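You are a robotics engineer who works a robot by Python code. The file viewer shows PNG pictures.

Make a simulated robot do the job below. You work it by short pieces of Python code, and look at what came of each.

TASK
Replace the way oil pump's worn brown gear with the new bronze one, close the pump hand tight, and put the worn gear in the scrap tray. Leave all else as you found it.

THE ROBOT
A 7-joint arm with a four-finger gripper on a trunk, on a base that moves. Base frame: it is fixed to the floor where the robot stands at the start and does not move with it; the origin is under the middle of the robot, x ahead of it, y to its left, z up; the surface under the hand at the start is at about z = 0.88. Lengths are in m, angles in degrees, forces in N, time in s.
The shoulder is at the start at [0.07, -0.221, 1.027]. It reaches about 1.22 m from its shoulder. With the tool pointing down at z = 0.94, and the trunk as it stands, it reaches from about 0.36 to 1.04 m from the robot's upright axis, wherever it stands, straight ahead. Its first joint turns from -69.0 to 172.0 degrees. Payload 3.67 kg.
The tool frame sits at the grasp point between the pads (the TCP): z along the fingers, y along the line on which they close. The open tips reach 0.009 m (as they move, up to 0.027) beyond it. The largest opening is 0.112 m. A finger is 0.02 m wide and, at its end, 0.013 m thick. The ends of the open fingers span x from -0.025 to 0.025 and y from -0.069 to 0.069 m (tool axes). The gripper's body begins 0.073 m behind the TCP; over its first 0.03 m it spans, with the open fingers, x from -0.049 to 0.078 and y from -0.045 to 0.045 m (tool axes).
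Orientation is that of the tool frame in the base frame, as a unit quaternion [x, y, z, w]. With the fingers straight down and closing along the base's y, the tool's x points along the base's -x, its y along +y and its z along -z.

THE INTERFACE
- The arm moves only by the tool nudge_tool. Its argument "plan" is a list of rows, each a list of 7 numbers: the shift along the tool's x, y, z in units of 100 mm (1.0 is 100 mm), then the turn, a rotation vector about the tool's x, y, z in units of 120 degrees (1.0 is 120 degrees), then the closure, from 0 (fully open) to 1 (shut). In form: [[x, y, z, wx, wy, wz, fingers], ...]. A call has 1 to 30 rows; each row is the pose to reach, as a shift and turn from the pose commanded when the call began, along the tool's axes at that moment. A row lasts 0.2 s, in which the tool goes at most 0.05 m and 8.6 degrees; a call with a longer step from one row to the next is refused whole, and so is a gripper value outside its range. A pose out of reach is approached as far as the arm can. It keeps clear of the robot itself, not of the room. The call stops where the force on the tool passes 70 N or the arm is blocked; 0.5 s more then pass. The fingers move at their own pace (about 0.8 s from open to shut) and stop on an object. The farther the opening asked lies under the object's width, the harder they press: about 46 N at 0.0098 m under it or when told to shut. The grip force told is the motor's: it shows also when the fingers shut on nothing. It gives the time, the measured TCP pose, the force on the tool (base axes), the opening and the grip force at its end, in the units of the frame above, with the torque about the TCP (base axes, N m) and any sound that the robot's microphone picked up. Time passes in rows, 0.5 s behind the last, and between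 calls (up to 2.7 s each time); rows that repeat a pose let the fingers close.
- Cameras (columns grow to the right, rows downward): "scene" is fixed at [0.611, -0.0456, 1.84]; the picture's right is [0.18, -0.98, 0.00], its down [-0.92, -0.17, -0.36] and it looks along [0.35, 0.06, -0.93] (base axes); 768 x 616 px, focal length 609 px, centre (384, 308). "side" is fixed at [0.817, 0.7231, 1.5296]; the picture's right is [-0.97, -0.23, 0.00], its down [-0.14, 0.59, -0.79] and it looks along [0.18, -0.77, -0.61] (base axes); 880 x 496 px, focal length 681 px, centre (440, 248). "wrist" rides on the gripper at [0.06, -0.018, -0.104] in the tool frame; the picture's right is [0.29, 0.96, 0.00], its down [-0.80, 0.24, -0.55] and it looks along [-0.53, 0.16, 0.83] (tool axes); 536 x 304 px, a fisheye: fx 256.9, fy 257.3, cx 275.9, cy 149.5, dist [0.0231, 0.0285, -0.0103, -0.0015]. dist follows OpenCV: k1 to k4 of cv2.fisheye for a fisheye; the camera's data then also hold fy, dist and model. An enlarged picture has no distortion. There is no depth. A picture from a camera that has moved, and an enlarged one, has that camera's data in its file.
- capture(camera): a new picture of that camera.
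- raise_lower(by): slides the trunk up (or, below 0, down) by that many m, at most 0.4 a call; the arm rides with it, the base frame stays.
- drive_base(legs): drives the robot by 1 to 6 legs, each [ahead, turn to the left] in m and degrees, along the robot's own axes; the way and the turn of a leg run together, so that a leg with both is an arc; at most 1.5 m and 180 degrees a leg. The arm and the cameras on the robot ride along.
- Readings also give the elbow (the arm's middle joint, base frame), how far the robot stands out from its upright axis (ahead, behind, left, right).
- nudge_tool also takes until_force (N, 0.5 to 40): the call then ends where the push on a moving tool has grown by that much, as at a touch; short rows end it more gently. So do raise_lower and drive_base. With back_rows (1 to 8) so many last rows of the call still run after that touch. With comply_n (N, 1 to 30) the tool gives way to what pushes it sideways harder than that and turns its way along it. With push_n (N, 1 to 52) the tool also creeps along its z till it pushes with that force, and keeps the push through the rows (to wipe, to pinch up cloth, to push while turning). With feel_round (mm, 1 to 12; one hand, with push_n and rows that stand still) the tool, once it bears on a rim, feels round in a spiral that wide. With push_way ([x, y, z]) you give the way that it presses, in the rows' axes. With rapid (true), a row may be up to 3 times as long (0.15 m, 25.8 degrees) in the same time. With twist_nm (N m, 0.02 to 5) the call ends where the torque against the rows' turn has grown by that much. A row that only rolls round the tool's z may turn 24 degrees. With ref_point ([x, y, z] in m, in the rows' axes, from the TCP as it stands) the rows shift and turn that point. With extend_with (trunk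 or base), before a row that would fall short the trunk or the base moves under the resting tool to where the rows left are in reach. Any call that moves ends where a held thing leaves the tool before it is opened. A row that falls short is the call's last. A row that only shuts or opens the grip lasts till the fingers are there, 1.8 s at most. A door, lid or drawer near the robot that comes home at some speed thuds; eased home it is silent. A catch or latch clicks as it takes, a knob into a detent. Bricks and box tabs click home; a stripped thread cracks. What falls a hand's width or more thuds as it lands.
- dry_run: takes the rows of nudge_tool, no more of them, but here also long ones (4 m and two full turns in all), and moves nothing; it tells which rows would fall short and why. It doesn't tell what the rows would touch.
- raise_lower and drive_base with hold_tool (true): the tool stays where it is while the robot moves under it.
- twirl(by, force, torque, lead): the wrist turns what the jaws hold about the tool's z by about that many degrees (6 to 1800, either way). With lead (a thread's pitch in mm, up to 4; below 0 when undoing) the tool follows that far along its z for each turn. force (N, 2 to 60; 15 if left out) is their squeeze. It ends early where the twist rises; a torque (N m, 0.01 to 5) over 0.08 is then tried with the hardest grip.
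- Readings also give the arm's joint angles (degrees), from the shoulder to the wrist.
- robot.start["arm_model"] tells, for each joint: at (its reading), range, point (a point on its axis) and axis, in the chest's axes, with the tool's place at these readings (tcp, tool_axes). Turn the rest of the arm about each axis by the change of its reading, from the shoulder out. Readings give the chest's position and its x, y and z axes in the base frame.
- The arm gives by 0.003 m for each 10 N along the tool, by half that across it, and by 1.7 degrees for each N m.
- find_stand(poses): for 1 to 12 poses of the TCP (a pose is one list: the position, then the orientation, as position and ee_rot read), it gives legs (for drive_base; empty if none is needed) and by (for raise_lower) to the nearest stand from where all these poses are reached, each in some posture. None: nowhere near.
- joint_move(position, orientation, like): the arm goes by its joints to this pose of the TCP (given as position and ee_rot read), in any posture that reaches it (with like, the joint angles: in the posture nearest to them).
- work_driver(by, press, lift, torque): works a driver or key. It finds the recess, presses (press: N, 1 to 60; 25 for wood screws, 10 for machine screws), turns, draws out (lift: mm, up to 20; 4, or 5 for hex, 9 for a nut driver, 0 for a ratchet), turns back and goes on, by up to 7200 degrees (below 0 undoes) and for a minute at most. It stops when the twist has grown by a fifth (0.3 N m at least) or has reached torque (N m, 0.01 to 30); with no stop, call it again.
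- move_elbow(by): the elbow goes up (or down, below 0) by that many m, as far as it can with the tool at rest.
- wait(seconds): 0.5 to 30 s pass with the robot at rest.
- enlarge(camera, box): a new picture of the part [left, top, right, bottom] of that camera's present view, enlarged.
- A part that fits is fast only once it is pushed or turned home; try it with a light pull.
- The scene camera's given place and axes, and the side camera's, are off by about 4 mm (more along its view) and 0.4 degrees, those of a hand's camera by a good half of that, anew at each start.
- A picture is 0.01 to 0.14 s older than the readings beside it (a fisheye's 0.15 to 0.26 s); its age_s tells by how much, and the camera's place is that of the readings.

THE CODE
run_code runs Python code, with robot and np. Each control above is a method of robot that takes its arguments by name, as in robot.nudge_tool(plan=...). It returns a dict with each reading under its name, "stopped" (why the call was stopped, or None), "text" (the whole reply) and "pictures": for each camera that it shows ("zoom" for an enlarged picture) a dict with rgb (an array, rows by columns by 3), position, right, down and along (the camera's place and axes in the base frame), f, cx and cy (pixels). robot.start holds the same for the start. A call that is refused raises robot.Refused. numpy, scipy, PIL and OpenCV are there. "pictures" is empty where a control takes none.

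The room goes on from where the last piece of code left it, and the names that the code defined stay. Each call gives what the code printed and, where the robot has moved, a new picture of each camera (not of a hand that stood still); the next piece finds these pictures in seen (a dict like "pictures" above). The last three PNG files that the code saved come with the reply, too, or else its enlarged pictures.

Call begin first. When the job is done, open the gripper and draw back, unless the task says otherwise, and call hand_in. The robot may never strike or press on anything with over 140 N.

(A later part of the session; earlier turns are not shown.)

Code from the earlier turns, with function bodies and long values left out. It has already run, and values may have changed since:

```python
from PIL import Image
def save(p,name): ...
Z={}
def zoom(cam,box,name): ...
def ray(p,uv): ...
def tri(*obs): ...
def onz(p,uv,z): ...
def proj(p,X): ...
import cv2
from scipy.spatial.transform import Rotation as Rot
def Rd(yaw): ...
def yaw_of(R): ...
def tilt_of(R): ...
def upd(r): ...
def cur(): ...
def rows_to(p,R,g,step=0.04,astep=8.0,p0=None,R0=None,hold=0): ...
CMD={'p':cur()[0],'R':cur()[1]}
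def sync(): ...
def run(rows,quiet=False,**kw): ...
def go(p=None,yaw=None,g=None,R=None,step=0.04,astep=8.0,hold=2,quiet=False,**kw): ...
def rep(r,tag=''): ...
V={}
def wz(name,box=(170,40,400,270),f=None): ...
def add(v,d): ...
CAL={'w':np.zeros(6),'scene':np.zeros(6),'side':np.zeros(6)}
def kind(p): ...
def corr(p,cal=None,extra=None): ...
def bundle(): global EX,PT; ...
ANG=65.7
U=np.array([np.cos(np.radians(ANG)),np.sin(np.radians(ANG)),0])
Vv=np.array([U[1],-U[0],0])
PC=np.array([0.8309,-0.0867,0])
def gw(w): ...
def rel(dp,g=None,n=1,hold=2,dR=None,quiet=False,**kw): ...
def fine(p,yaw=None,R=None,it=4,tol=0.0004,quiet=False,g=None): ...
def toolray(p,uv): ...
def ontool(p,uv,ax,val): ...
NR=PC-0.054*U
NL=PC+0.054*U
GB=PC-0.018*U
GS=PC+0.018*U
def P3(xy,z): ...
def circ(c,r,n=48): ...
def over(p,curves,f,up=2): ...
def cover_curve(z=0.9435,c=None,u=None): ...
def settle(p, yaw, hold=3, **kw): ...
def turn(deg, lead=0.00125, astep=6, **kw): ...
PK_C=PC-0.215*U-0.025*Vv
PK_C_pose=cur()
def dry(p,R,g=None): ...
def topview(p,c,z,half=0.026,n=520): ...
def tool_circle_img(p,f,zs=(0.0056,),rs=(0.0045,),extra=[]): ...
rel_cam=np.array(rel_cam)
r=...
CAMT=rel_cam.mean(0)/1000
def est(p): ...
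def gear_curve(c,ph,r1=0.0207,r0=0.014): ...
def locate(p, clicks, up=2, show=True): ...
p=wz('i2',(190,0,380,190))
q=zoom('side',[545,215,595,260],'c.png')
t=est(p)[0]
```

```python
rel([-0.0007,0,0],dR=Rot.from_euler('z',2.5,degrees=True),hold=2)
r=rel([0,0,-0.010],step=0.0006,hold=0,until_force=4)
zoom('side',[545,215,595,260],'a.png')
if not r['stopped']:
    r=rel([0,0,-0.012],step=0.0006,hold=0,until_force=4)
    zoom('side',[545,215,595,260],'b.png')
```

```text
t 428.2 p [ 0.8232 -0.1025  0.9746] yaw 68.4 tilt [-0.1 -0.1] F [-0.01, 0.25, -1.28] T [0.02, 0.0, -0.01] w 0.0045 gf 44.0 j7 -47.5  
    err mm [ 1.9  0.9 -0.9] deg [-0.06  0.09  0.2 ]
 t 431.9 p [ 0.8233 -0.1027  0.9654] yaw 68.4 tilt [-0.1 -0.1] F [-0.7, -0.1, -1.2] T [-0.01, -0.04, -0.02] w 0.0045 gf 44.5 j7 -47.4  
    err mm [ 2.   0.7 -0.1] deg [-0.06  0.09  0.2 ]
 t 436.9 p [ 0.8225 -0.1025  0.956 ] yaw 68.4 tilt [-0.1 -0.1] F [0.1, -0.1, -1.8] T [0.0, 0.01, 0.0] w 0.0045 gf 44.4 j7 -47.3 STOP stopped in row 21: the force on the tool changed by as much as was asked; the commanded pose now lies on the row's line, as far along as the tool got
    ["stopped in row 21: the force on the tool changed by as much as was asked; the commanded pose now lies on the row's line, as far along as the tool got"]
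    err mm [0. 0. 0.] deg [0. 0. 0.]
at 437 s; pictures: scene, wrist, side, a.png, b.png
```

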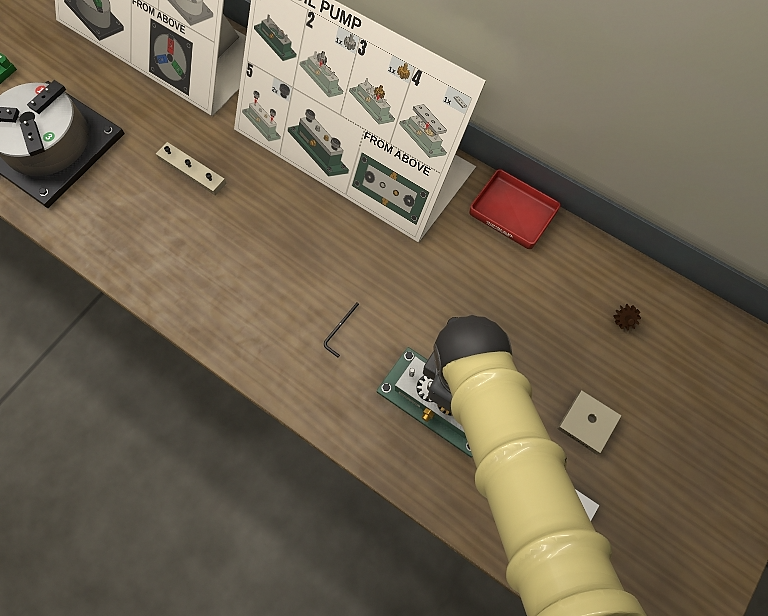

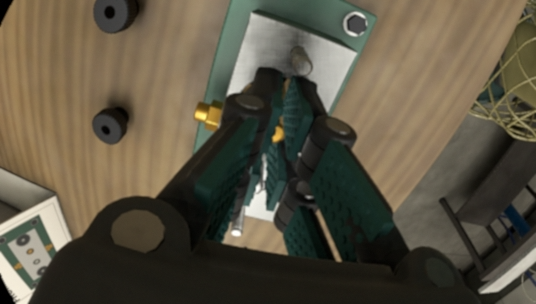

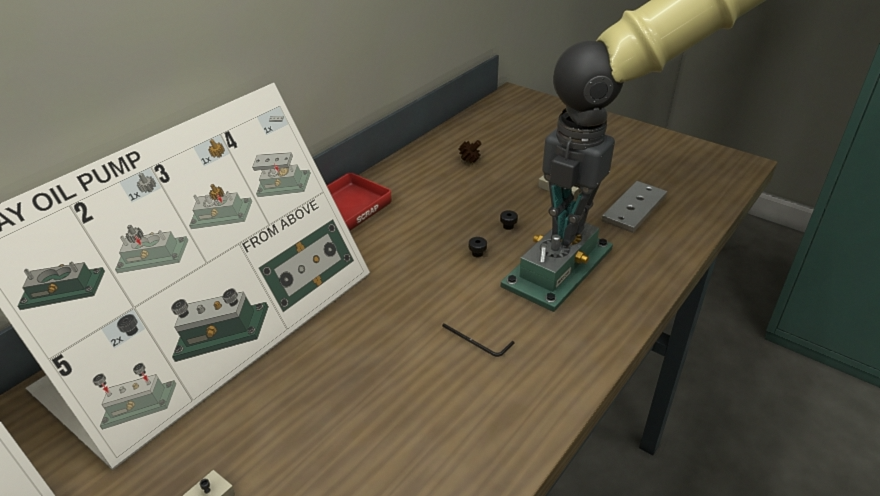

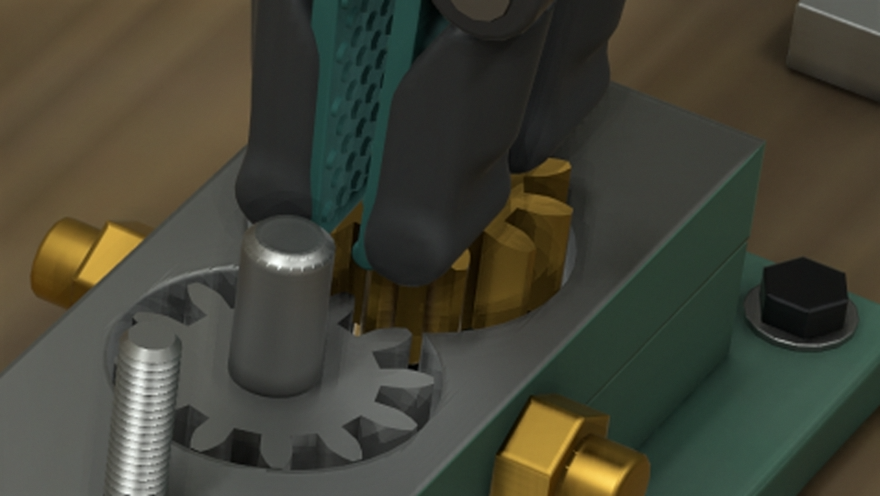

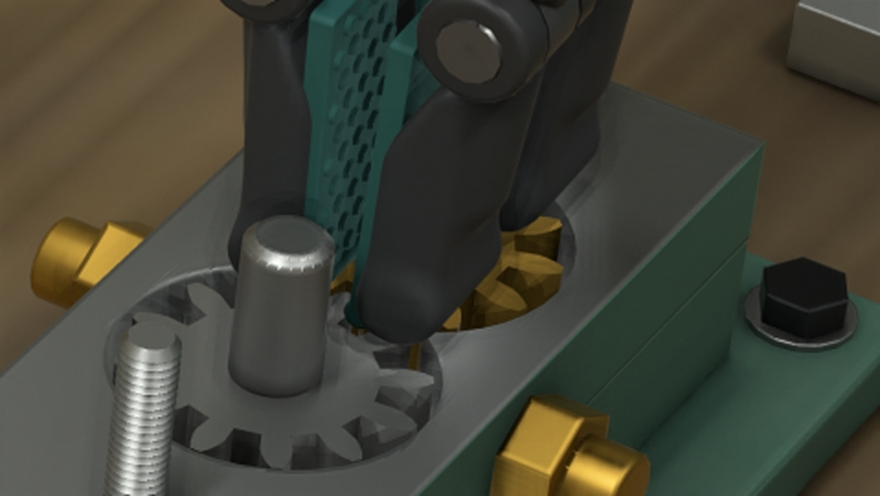

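```python
rel([0,0,0.0005],g=gw(0.010),hold=4,quiet=True)
rel([0,0,0],g=gw(0.022),hold=3)
rel([0,0,0.04],step=0.008,quiet=True)
rel([0,0,0],g=gw(0.072),hold=3,quiet=True)
p=wz('in1',(210,30,350,170),'a.png')
sync()
go(P3(PK_C,1.01),R=PK_C_pose[1],step=0.03,hold=3)
q=zoom('side',[530,210,600,265],'b.png')
over(q,[circ(P3(GB,0.9524),0.0045),circ(P3(GS,0.9524),0.0045),circ(P3(GB,0.9305),0.006),circ(P3(GS,0.9305),0.006)],'b.png',up=1)
Z['new_s']=zoom('scene',[395,360,490,440],'c.png')
```

```text
t 439.4 p [ 0.8231 -0.1037  0.9558] yaw 68.4 tilt [0. 0.] F [0.01, 0.1, 1.09] T [0.0, -0.07, 0.0] w 0.0221 gf 0.0 j7 -47.3  
    err mm [ 0.6 -1.2 -0.7] deg [ 0.06 -0.09 -0.  ]
 t 444.8 p [ 0.7206 -0.2711  1.0086] yaw 65.9 tilt [0.2 0.3] F [-0.35, -0.28, 0.18] T [0.0, 0.0, -0.01] w 0.0724 gf 0.0 j7 -52.2  
    err mm [ 1.   1.3 -1.4] deg [-0.03 -0.16  0.16]
at 445 s; pictures: scene, wrist, side, a.png, b.png, c.png
```

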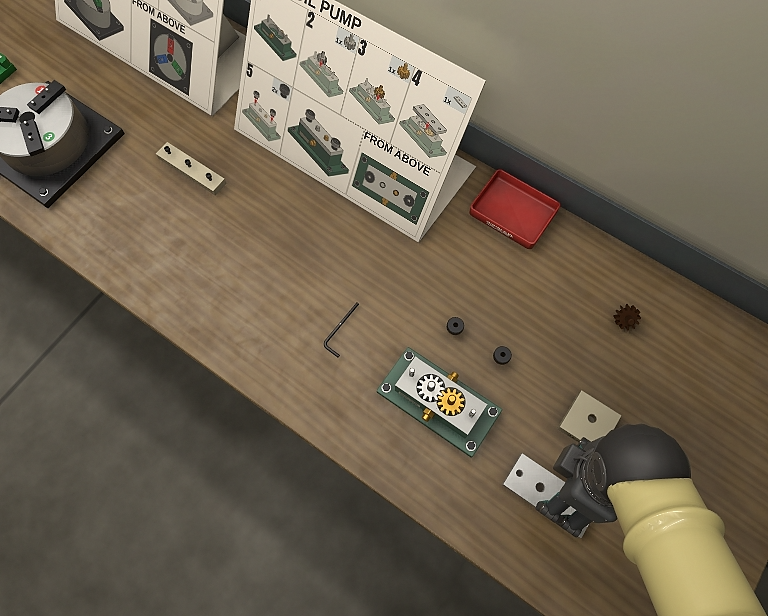

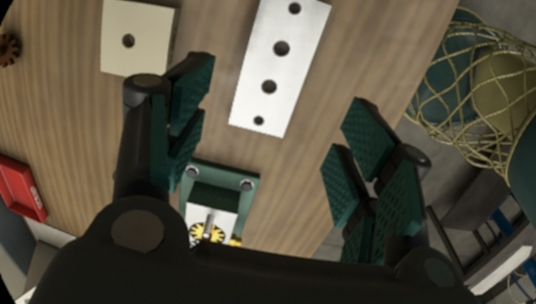

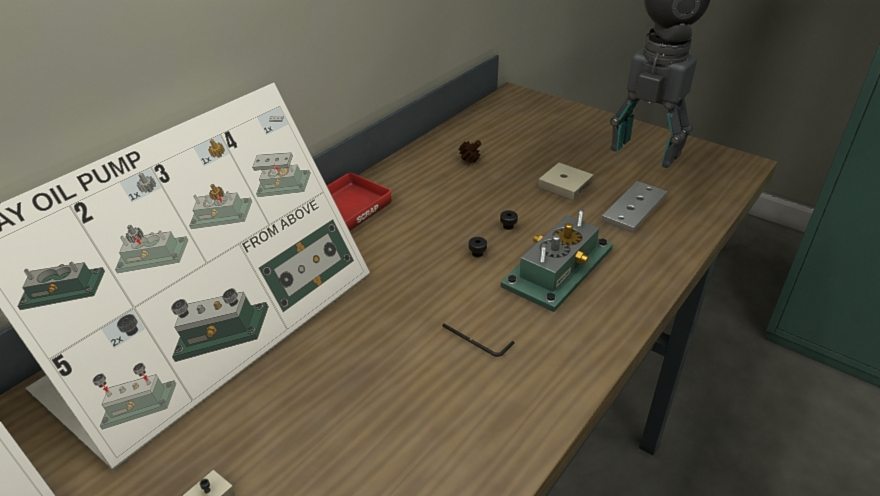

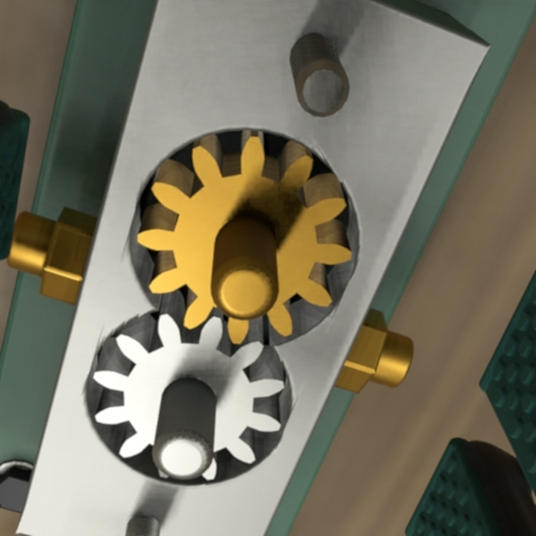

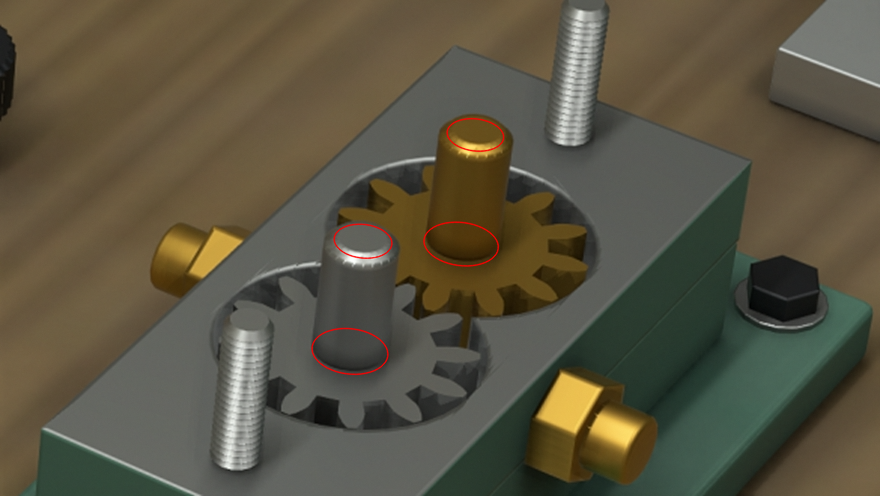

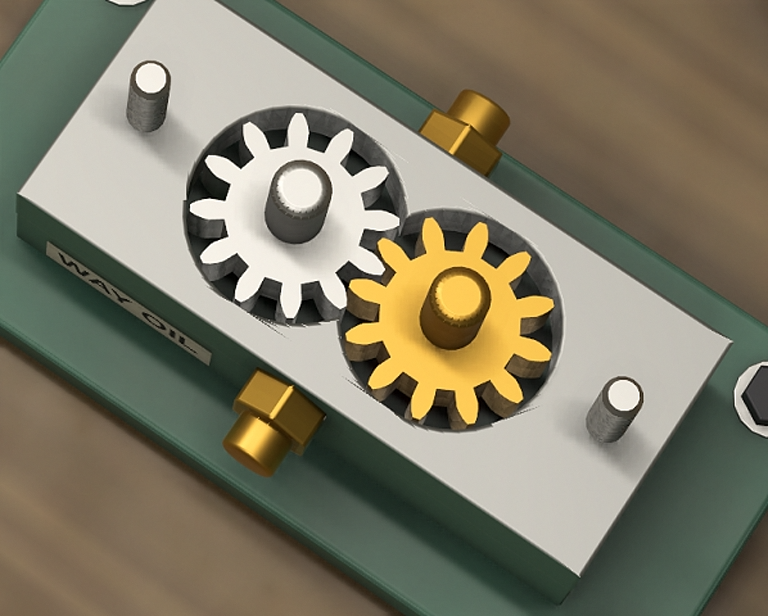

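```python
Rc=PK_C_pose[1]
tgt=np.array([0.7197,-0.2724,0.9095])
go(P3(tgt,0.93),R=Rc,step=0.02,hold=3)
CMD['p']=0.5*CMD['p']+0.5*cur()[0]
go(tgt,R=Rc,step=0.003,hold=0,until_force=4)
p=wz('cpark2',(170,10,400,240))
def blend(a,b,f):
    A=cv2.cvtColor(np.asarray(a['rgb']).astype(np.uint8),cv2.COLOR_RGB2GRAY); B=cv2.cvtColor(np.asarray(b['rgb']).astype(np.uint8),cv2.COLOR_RGB2GRAY)
    im=np.dstack([A,B,B]); Image.fromarray(cv2.resize(im,None,fx=2,fy=2) if im.shape[1]<600 else im).save(f)
blend(V['cpark'],p,'a.png')
```

```text
t 446.5 p [ 0.7196 -0.273   0.9293] yaw 65.9 tilt [0.2 0.3] F [-0.13, 0.24, -0.3] T [0.03, 0.0, 0.01] w 0.0724 gf 0.0 j7 -51.2  
    err mm [-0.1 -0.6 -0.7] deg [-0.03 -0.16  0.16]
 t 448.3 p [ 0.7211 -0.2706  0.9096] yaw 65.9 tilt [0.2 0.3] F [0.4, 0.5, 0.0] T [0.01, 0.03, -0.01] w 0.0724 gf 0.2 j7 -50.8  
    err mm [1.4 1.8 0.1] deg [-0.03 -0.16  0.16]
at 448 s; pictures: scene, wrist, side, a.png
```

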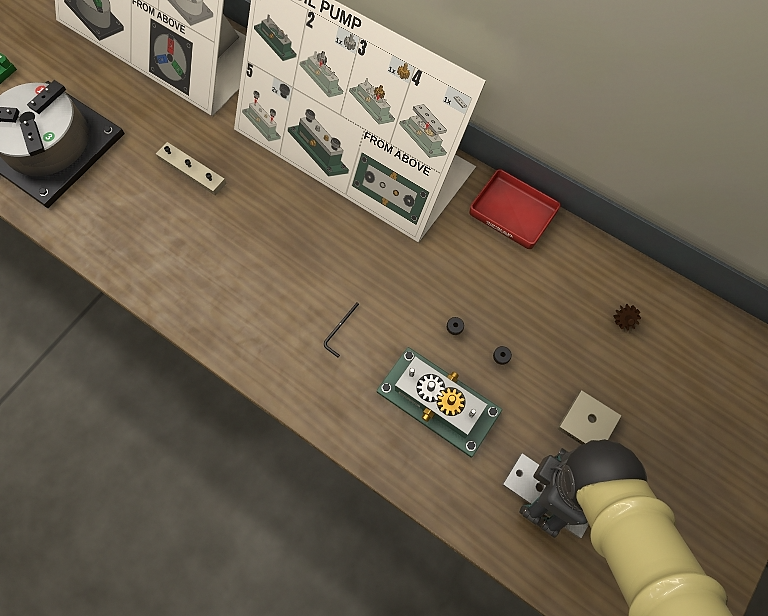

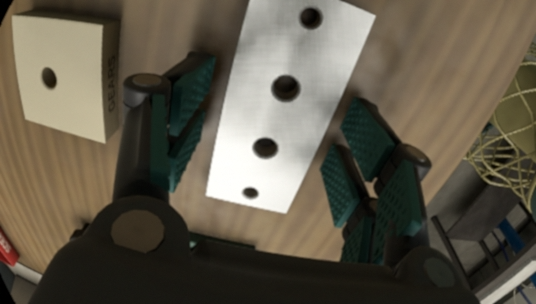

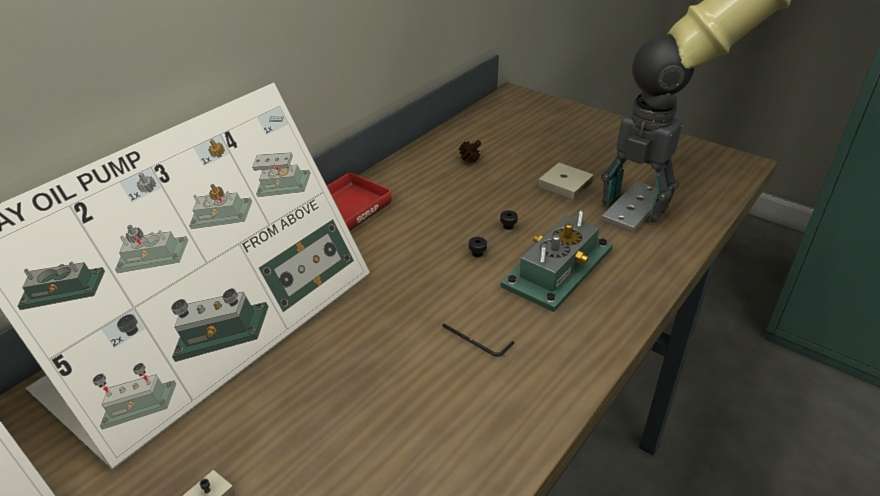

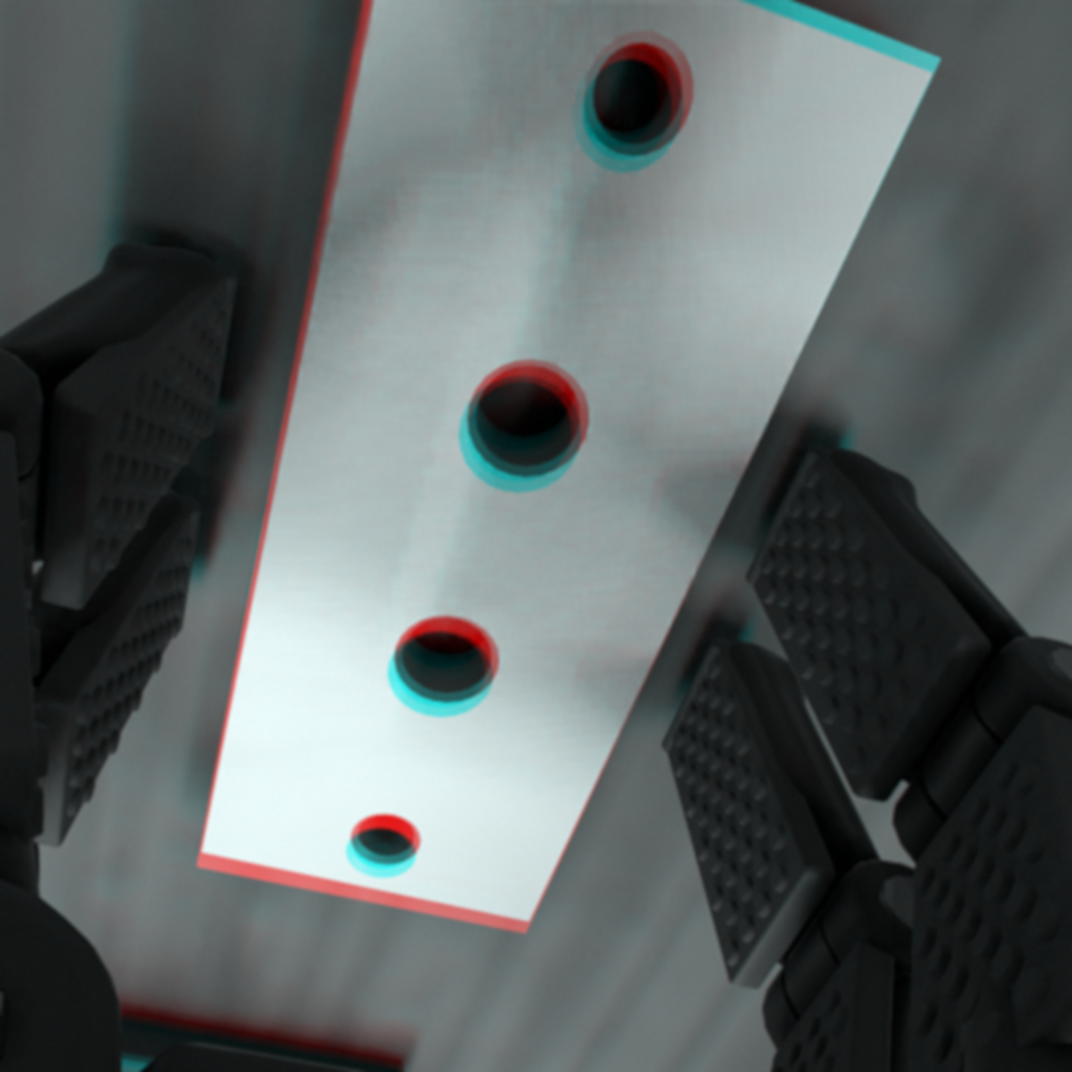

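```python
rel(-0.0016*U-0.0004*Vv+np.array([0,0,-0.0004]),g=gw(0.061),hold=3)
rel([0,0,0],g=gw(0.048),hold=5)
r=rel([0,0,0.02],step=0.005,hold=2)
p=wz('cgrip',(170,10,400,240)); blend(V['cref2'],p,'a.png')
```

```text
t 449.2 p [ 0.7192 -0.2723  0.9091] yaw 65.9 tilt [0.2 0.3] F [-0.09, -0.02, 0.23] T [-0.01, -0.01, 0.0] w 0.0605 gf 0.0 j7 -50.8  
    err mm [0.5 1.4 0. ] deg [-0.03 -0.16  0.16]
 t 450.8 p [ 0.7193 -0.2726  0.909 ] yaw 65.9 tilt [0.2 0.3] F [-0.15, 0.0, 0.66] T [0.11, -0.14, 0.03] w 0.056 gf 36.5 j7 -50.8  
    err mm [ 0.6  1.1 -0.1] deg [-0.03 -0.16  0.16]
 t 452.7 p [ 0.7188 -0.273   0.9296] yaw 65.9 tilt [0.2 0.3] F [-0.33, -0.22, -2.51] T [-0.06, 0.0, -0.02] w 0.056 gf 36.4 j7 -51.1  
    err mm [0.1 0.7 0.5] deg [-0.03 -0.16  0.16]
at 453 s; pictures: scene, wrist, side, a.png
```

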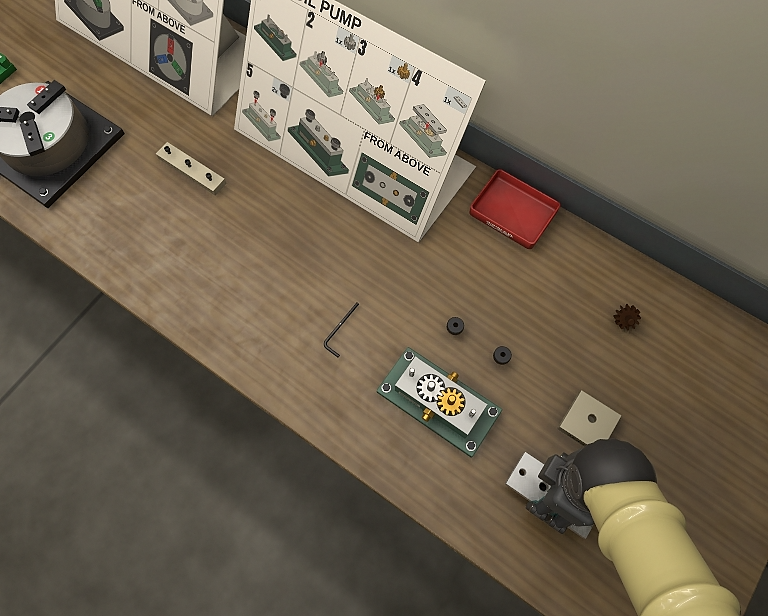

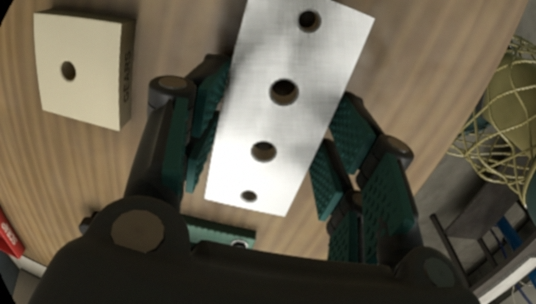

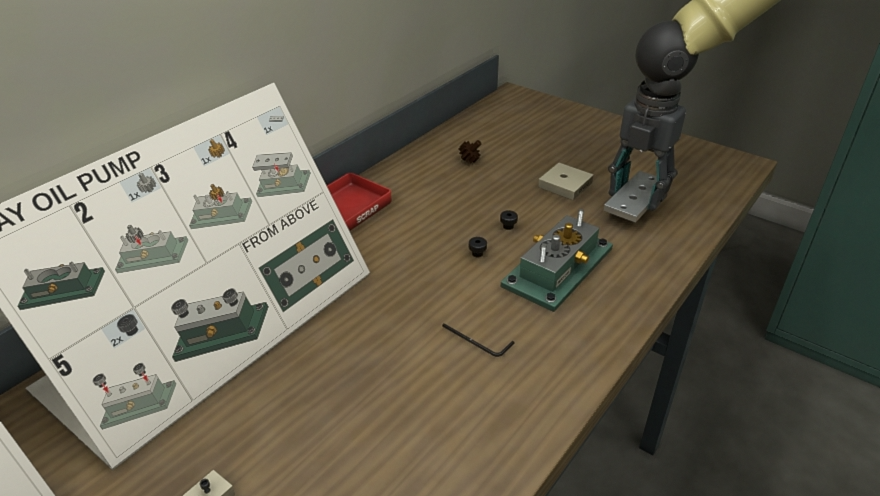

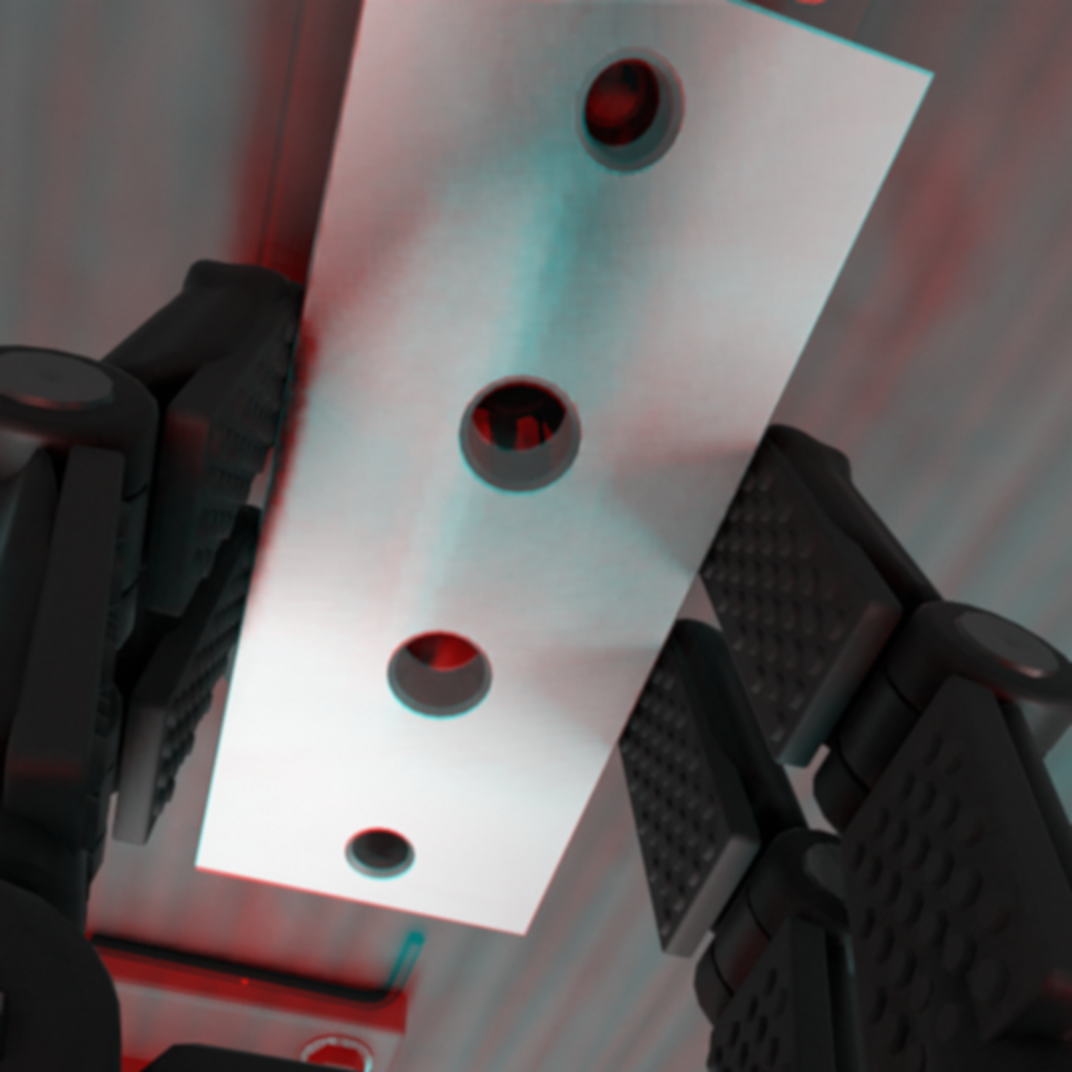

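```python
rel([0,0,0.08],step=0.02,quiet=True)
tg=np.array([0.8295,-0.0868,0.9893])
go(P3(tg,1.01),R=Rc,step=0.025,hold=3)
CMD['p']=0.4*CMD['p']+0.6*cur()[0]
go(tg+[0,0,0.001],R=Rc,step=0.005,hold=3)
p=wz('cb1',(170,10,400,240)); blend(V['cref2'],p,'a.png'); save(p,'b.png')
q=zoom('side',[490,170,610,280],'c.png'); blend(Z['cref2s'],q,'c.png')
print(est(p)[0],est(V['cref2'])[0])
```

```text
t 456.9 p [ 0.8295 -0.0866  1.0102] yaw 65.9 tilt [0.2 0.3] F [0.23, 0.26, -2.58] T [-0.03, -0.02, 0.03] w 0.056 gf 36.3 j7 -45.6  
    err mm [0.  0.2 0.2] deg [-0.03 -0.16  0.16]
 t 458.3 p [ 0.8283 -0.0863  0.9905] yaw 65.9 tilt [0.2 0.4] F [0.02, 0.11, -2.5] T [0.03, 0.02, 0.02] w 0.056 gf 36.6 j7 -45.4  
    err mm [-1.2  0.5  0.2] deg [ 0.06 -0.1   0.16]
[ 0.8286 -0.0864  0.9905] [ 0.8298 -0.0875  0.9893]
at 458 s; pictures: scene, wrist, side, a.png, b.png, c.png
```

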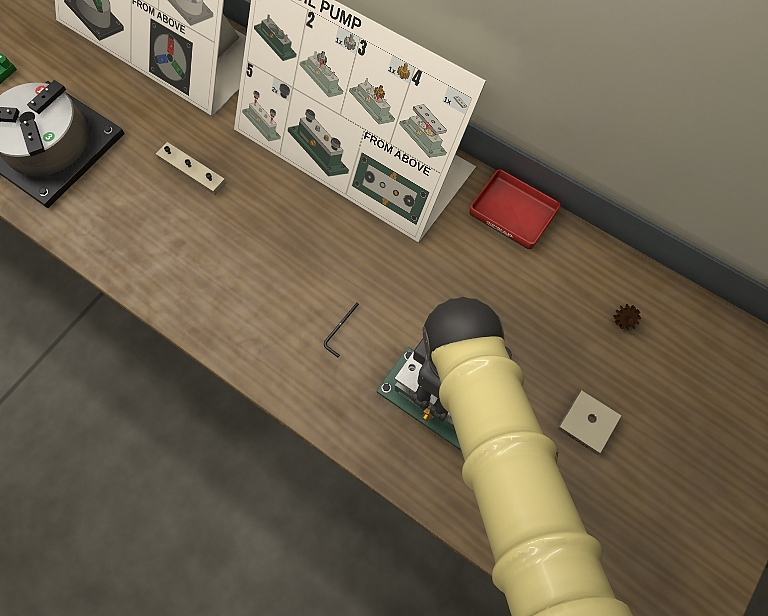

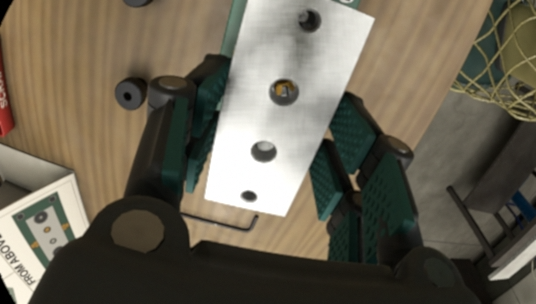

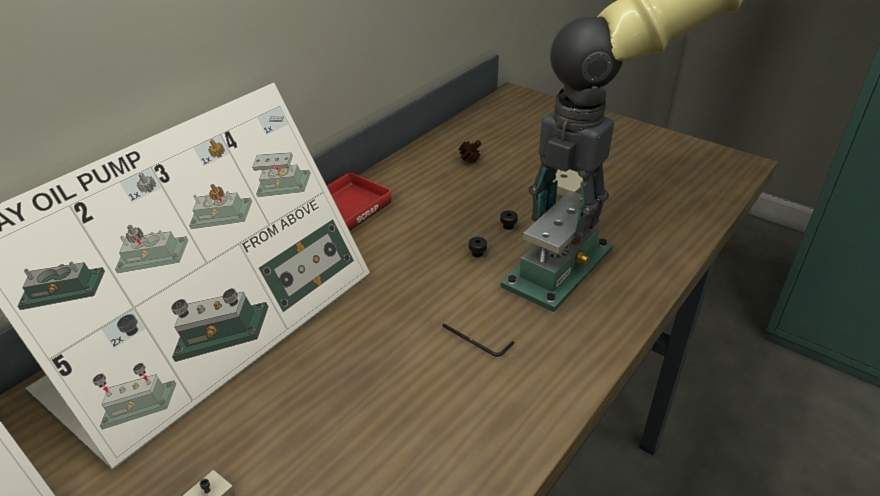

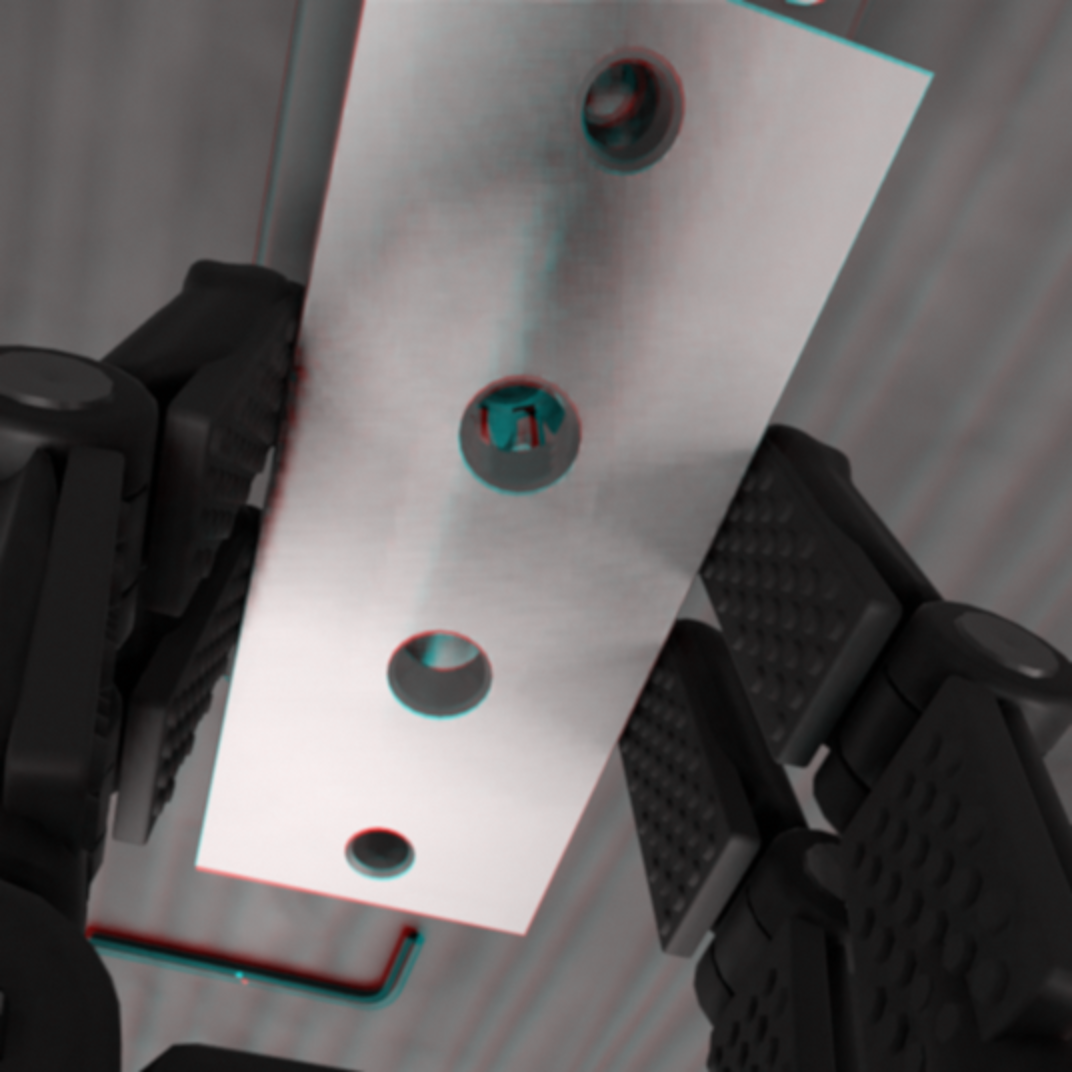

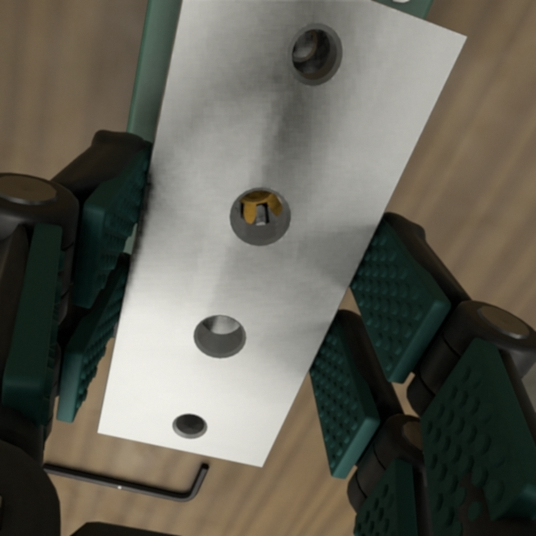

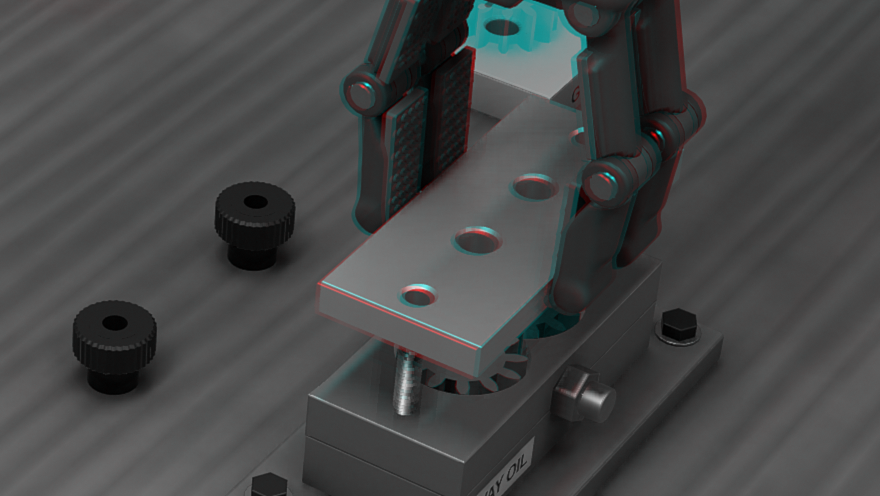

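```python
rel(0.0010*Vv,hold=2)
r=rel([0,0,-0.013],step=0.0007,hold=0,until_force=4)
p=wz('cb2',(170,10,400,240),'a.png')
if not r['stopped']:
    r=rel([0,0,-0.012],step=0.0007,hold=0,until_force=4)
    p=wz('cb3',(170,10,400,240),'b.png')
q=zoom('side',[490,180,610,280],'c.png')
```

```text
t 459.0 p [ 0.8286 -0.0866  0.9906] yaw 65.9 tilt [0.2 0.3] F [0.05, 0.16, -2.37] T [-0.01, 0.0, -0.01] w 0.056 gf 36.0 j7 -45.4  
    err mm [-1.8  0.6  0.3] deg [-0.03 -0.16  0.16]
 t 462.2 p [ 0.8314 -0.0861  0.9826] yaw 65.9 tilt [0.2 0.4] F [-0.7, -0.2, -1.0] T [0.0, 0.01, 0.03] w 0.056 gf 36.3 j7 -45.4 STOP stopped in row 13: the force on the tool changed by as much as was asked; the commanded pose now lies on the row's line, as far along as the tool got
    ["stopped in row 13: the force on the tool changed by as much as was asked; the commanded pose now lies on the row's line, as far along as the tool got"]
    err mm [0. 0. 0.] deg [0. 0. 0.]
at 462 s; pictures: scene, wrist, side, a.png, c.png
```

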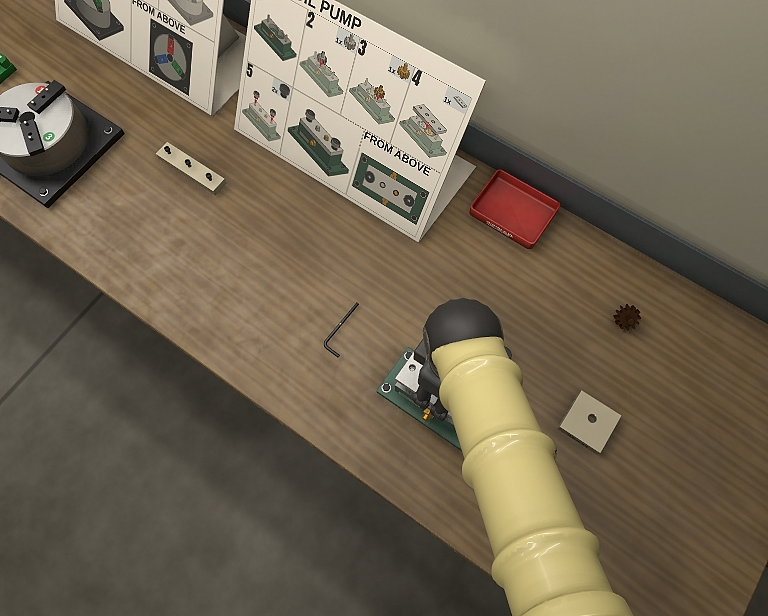

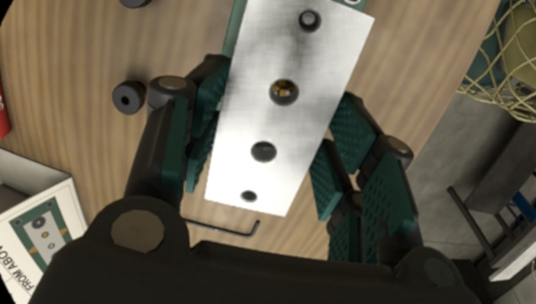

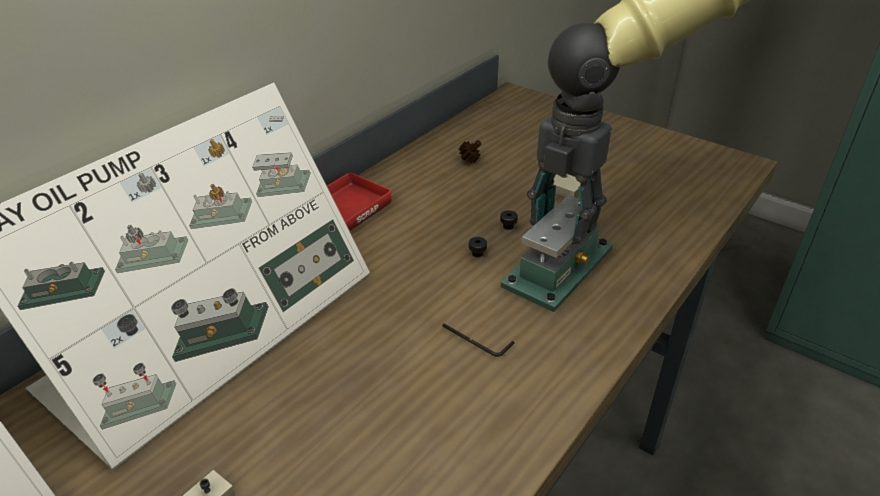

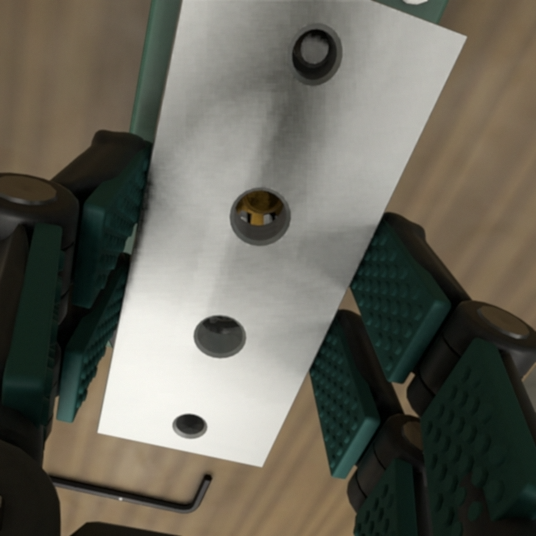

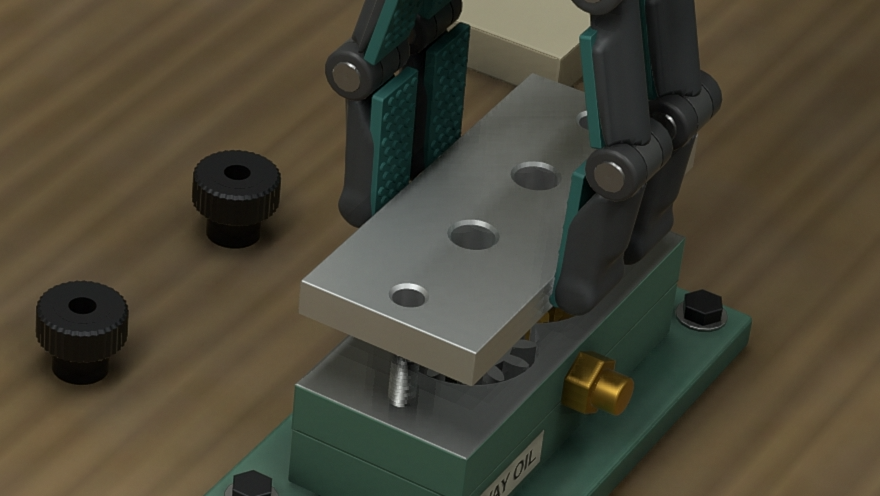

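```python
p=wz('h1',(285,0,335,50),'a.png')
q=zoom('side',[515,225,575,275],'b.png'); Z['cq']=q
over(q,[cover_curve(0.9315),cover_curve(0.9585),cover_curve(0.9705),circ(P3(NL,0.9705),0.0053),circ(P3(GS,0.9705),0.007)],'b.png',up=1)
im=[np.asarray(V[k]['rgb'])[0:110,260:370] for k in ['cref1','cb2','cref2']]
Image.fromarray(cv2.resize(np.hstack(im).astype(np.uint8),None,fx=4,fy=4,interpolation=cv2.INTER_CUBIC)).save('c.png')
r=upd(robot.wait(seconds=1)); rep(r)
```

```text
t 463.2 p [ 0.8313 -0.0857  0.9827] yaw 65.9 tilt [0.2 0.3] F [-0.46, -1.16, -1.29] T [-0.02, 0.01, -0.06] w 0.056 gf 36.2 j7 -45.4
at 463 s; pictures: scene, wrist, side, a.png, b.png, c.png
```

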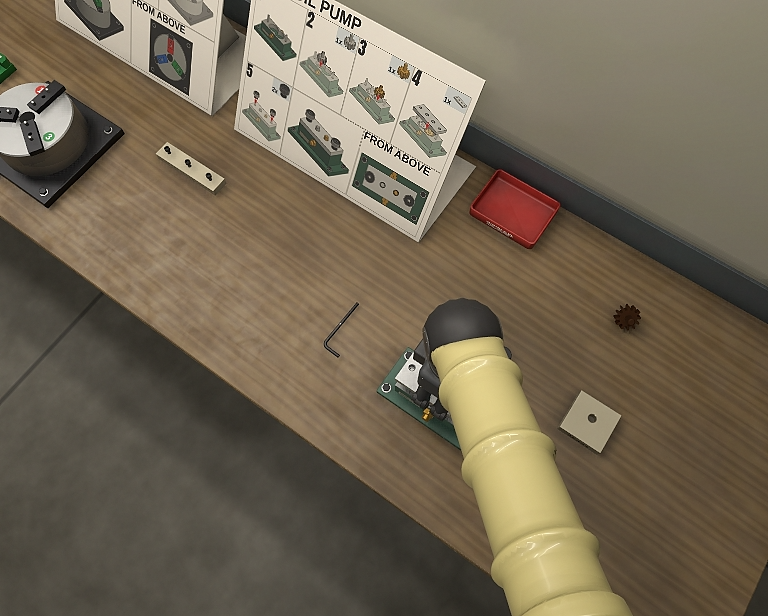

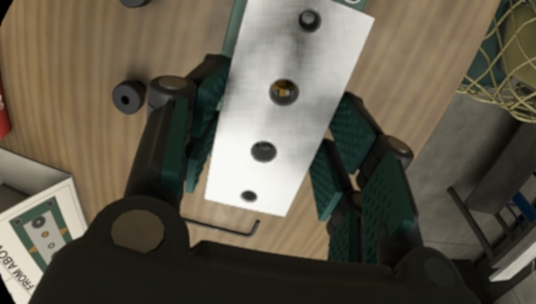

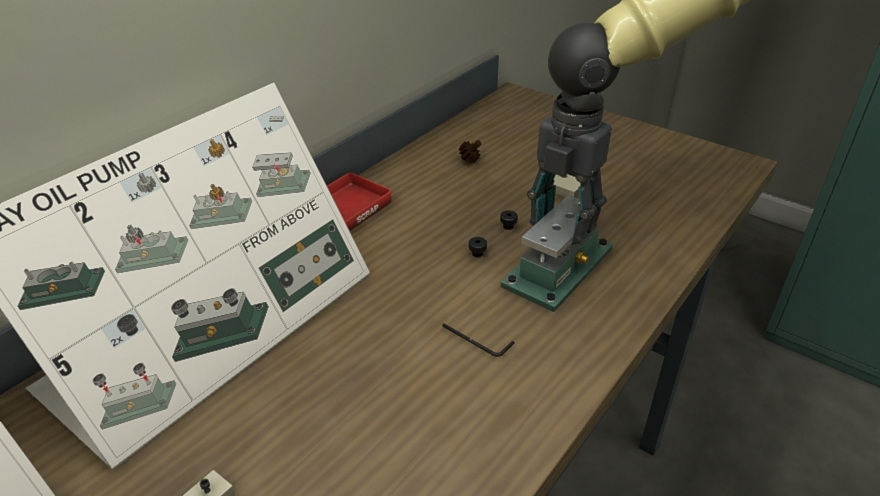

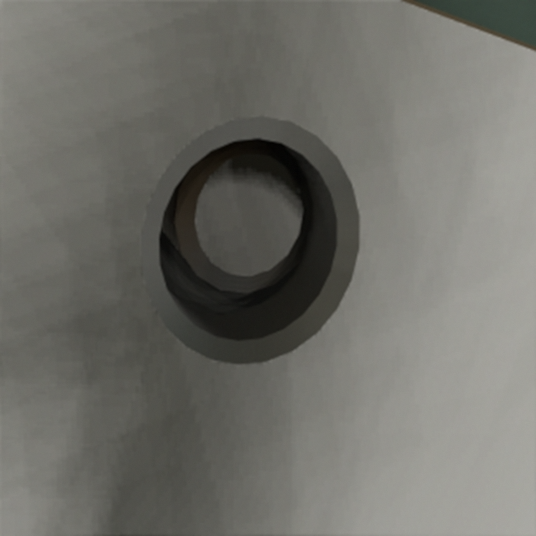

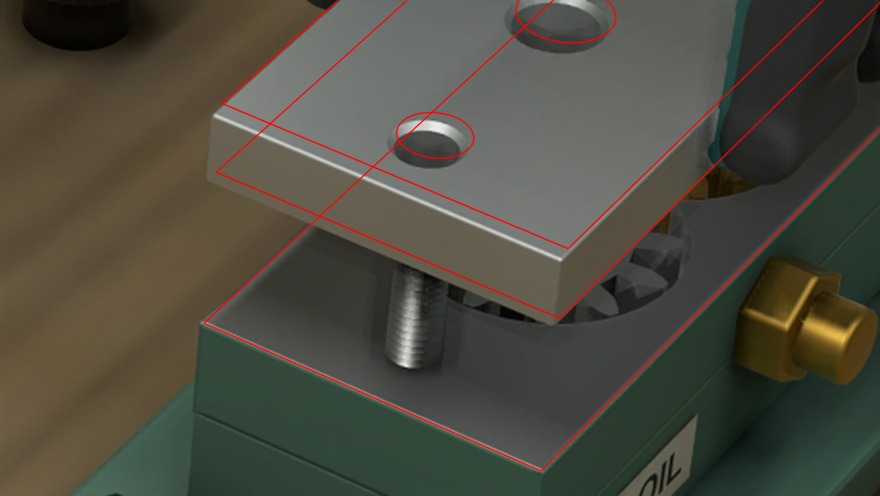

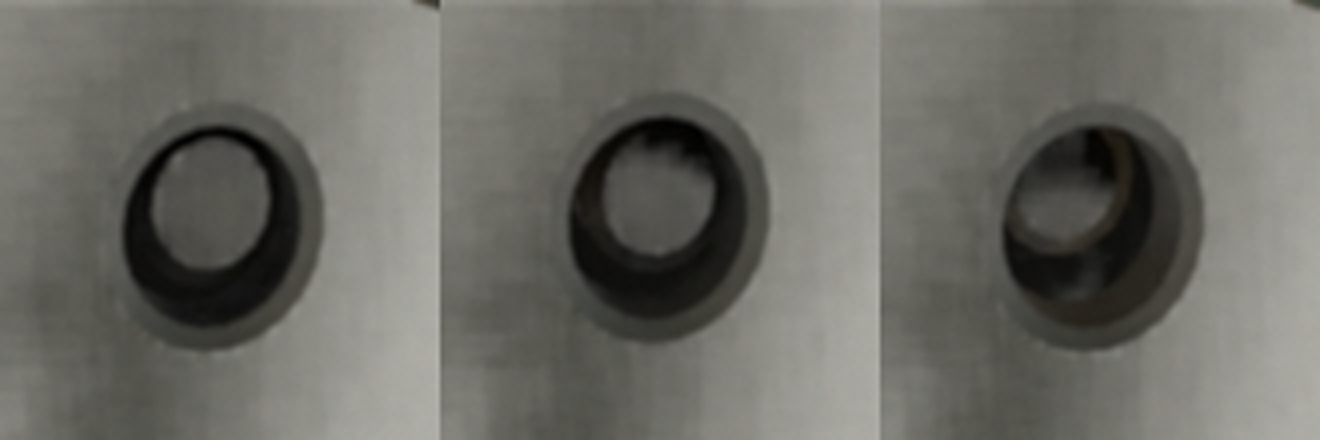

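```python
rel(-0.0009*U-0.0003*Vv+np.array([0,0,0.0008]),hold=2)
r=rel([0,0,-0.012],step=0.0007,hold=0,until_force=4)
p=wz('cb3',(170,10,400,240),'a.png')
if not r['stopped']:
    r=rel([0,0,-0.019],step=0.0007,hold=0,until_force=5)
    p=wz('cb4',(170,10,400,240),'b.png')
q=zoom('side',[490,180,610,280],'c.png')
```

```text
t 463.9 p [ 0.8298 -0.0866  0.982 ] yaw 65.9 tilt [0.2 0.3] F [0.19, 0.0, -2.24] T [0.02, 0.01, -0.01] w 0.056 gf 36.0 j7 -45.4  
    err mm [-1.   0.2 -1.4] deg [-0.1  -0.06 -0.  ]
 t 467.8 p [ 0.83   -0.0873  0.9711] yaw 65.9 tilt [0.2 0.4] F [-0.4, -0.6, -2.4] T [0.02, -0.01, -0.02] w 0.056 gf 35.9 j7 -45.3  
    err mm [-0.8 -0.5 -0.3] deg [0. 0. 0.]
 t 473.1 p [ 0.8307 -0.0854  0.9569] yaw 65.9 tilt [0.2 0.3] F [-0.8, 0.3, -1.7] T [0.02, -0.02, -0.02] w 0.056 gf 36.2 j7 -45.2 STOP stopped in row 24: the force on the tool changed by as much as was asked; the commanded pose now lies on the row's line, as far along as the tool got
    ["stopped in row 24: the force on the tool changed by as much as was asked; the commanded pose now lies on the row's line, as far along as the tool got"]
    err mm [0. 0. 0.] deg [0. 0. 0.]
at 473 s; pictures: scene, wrist, side, a.png, b.png, c.png
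```

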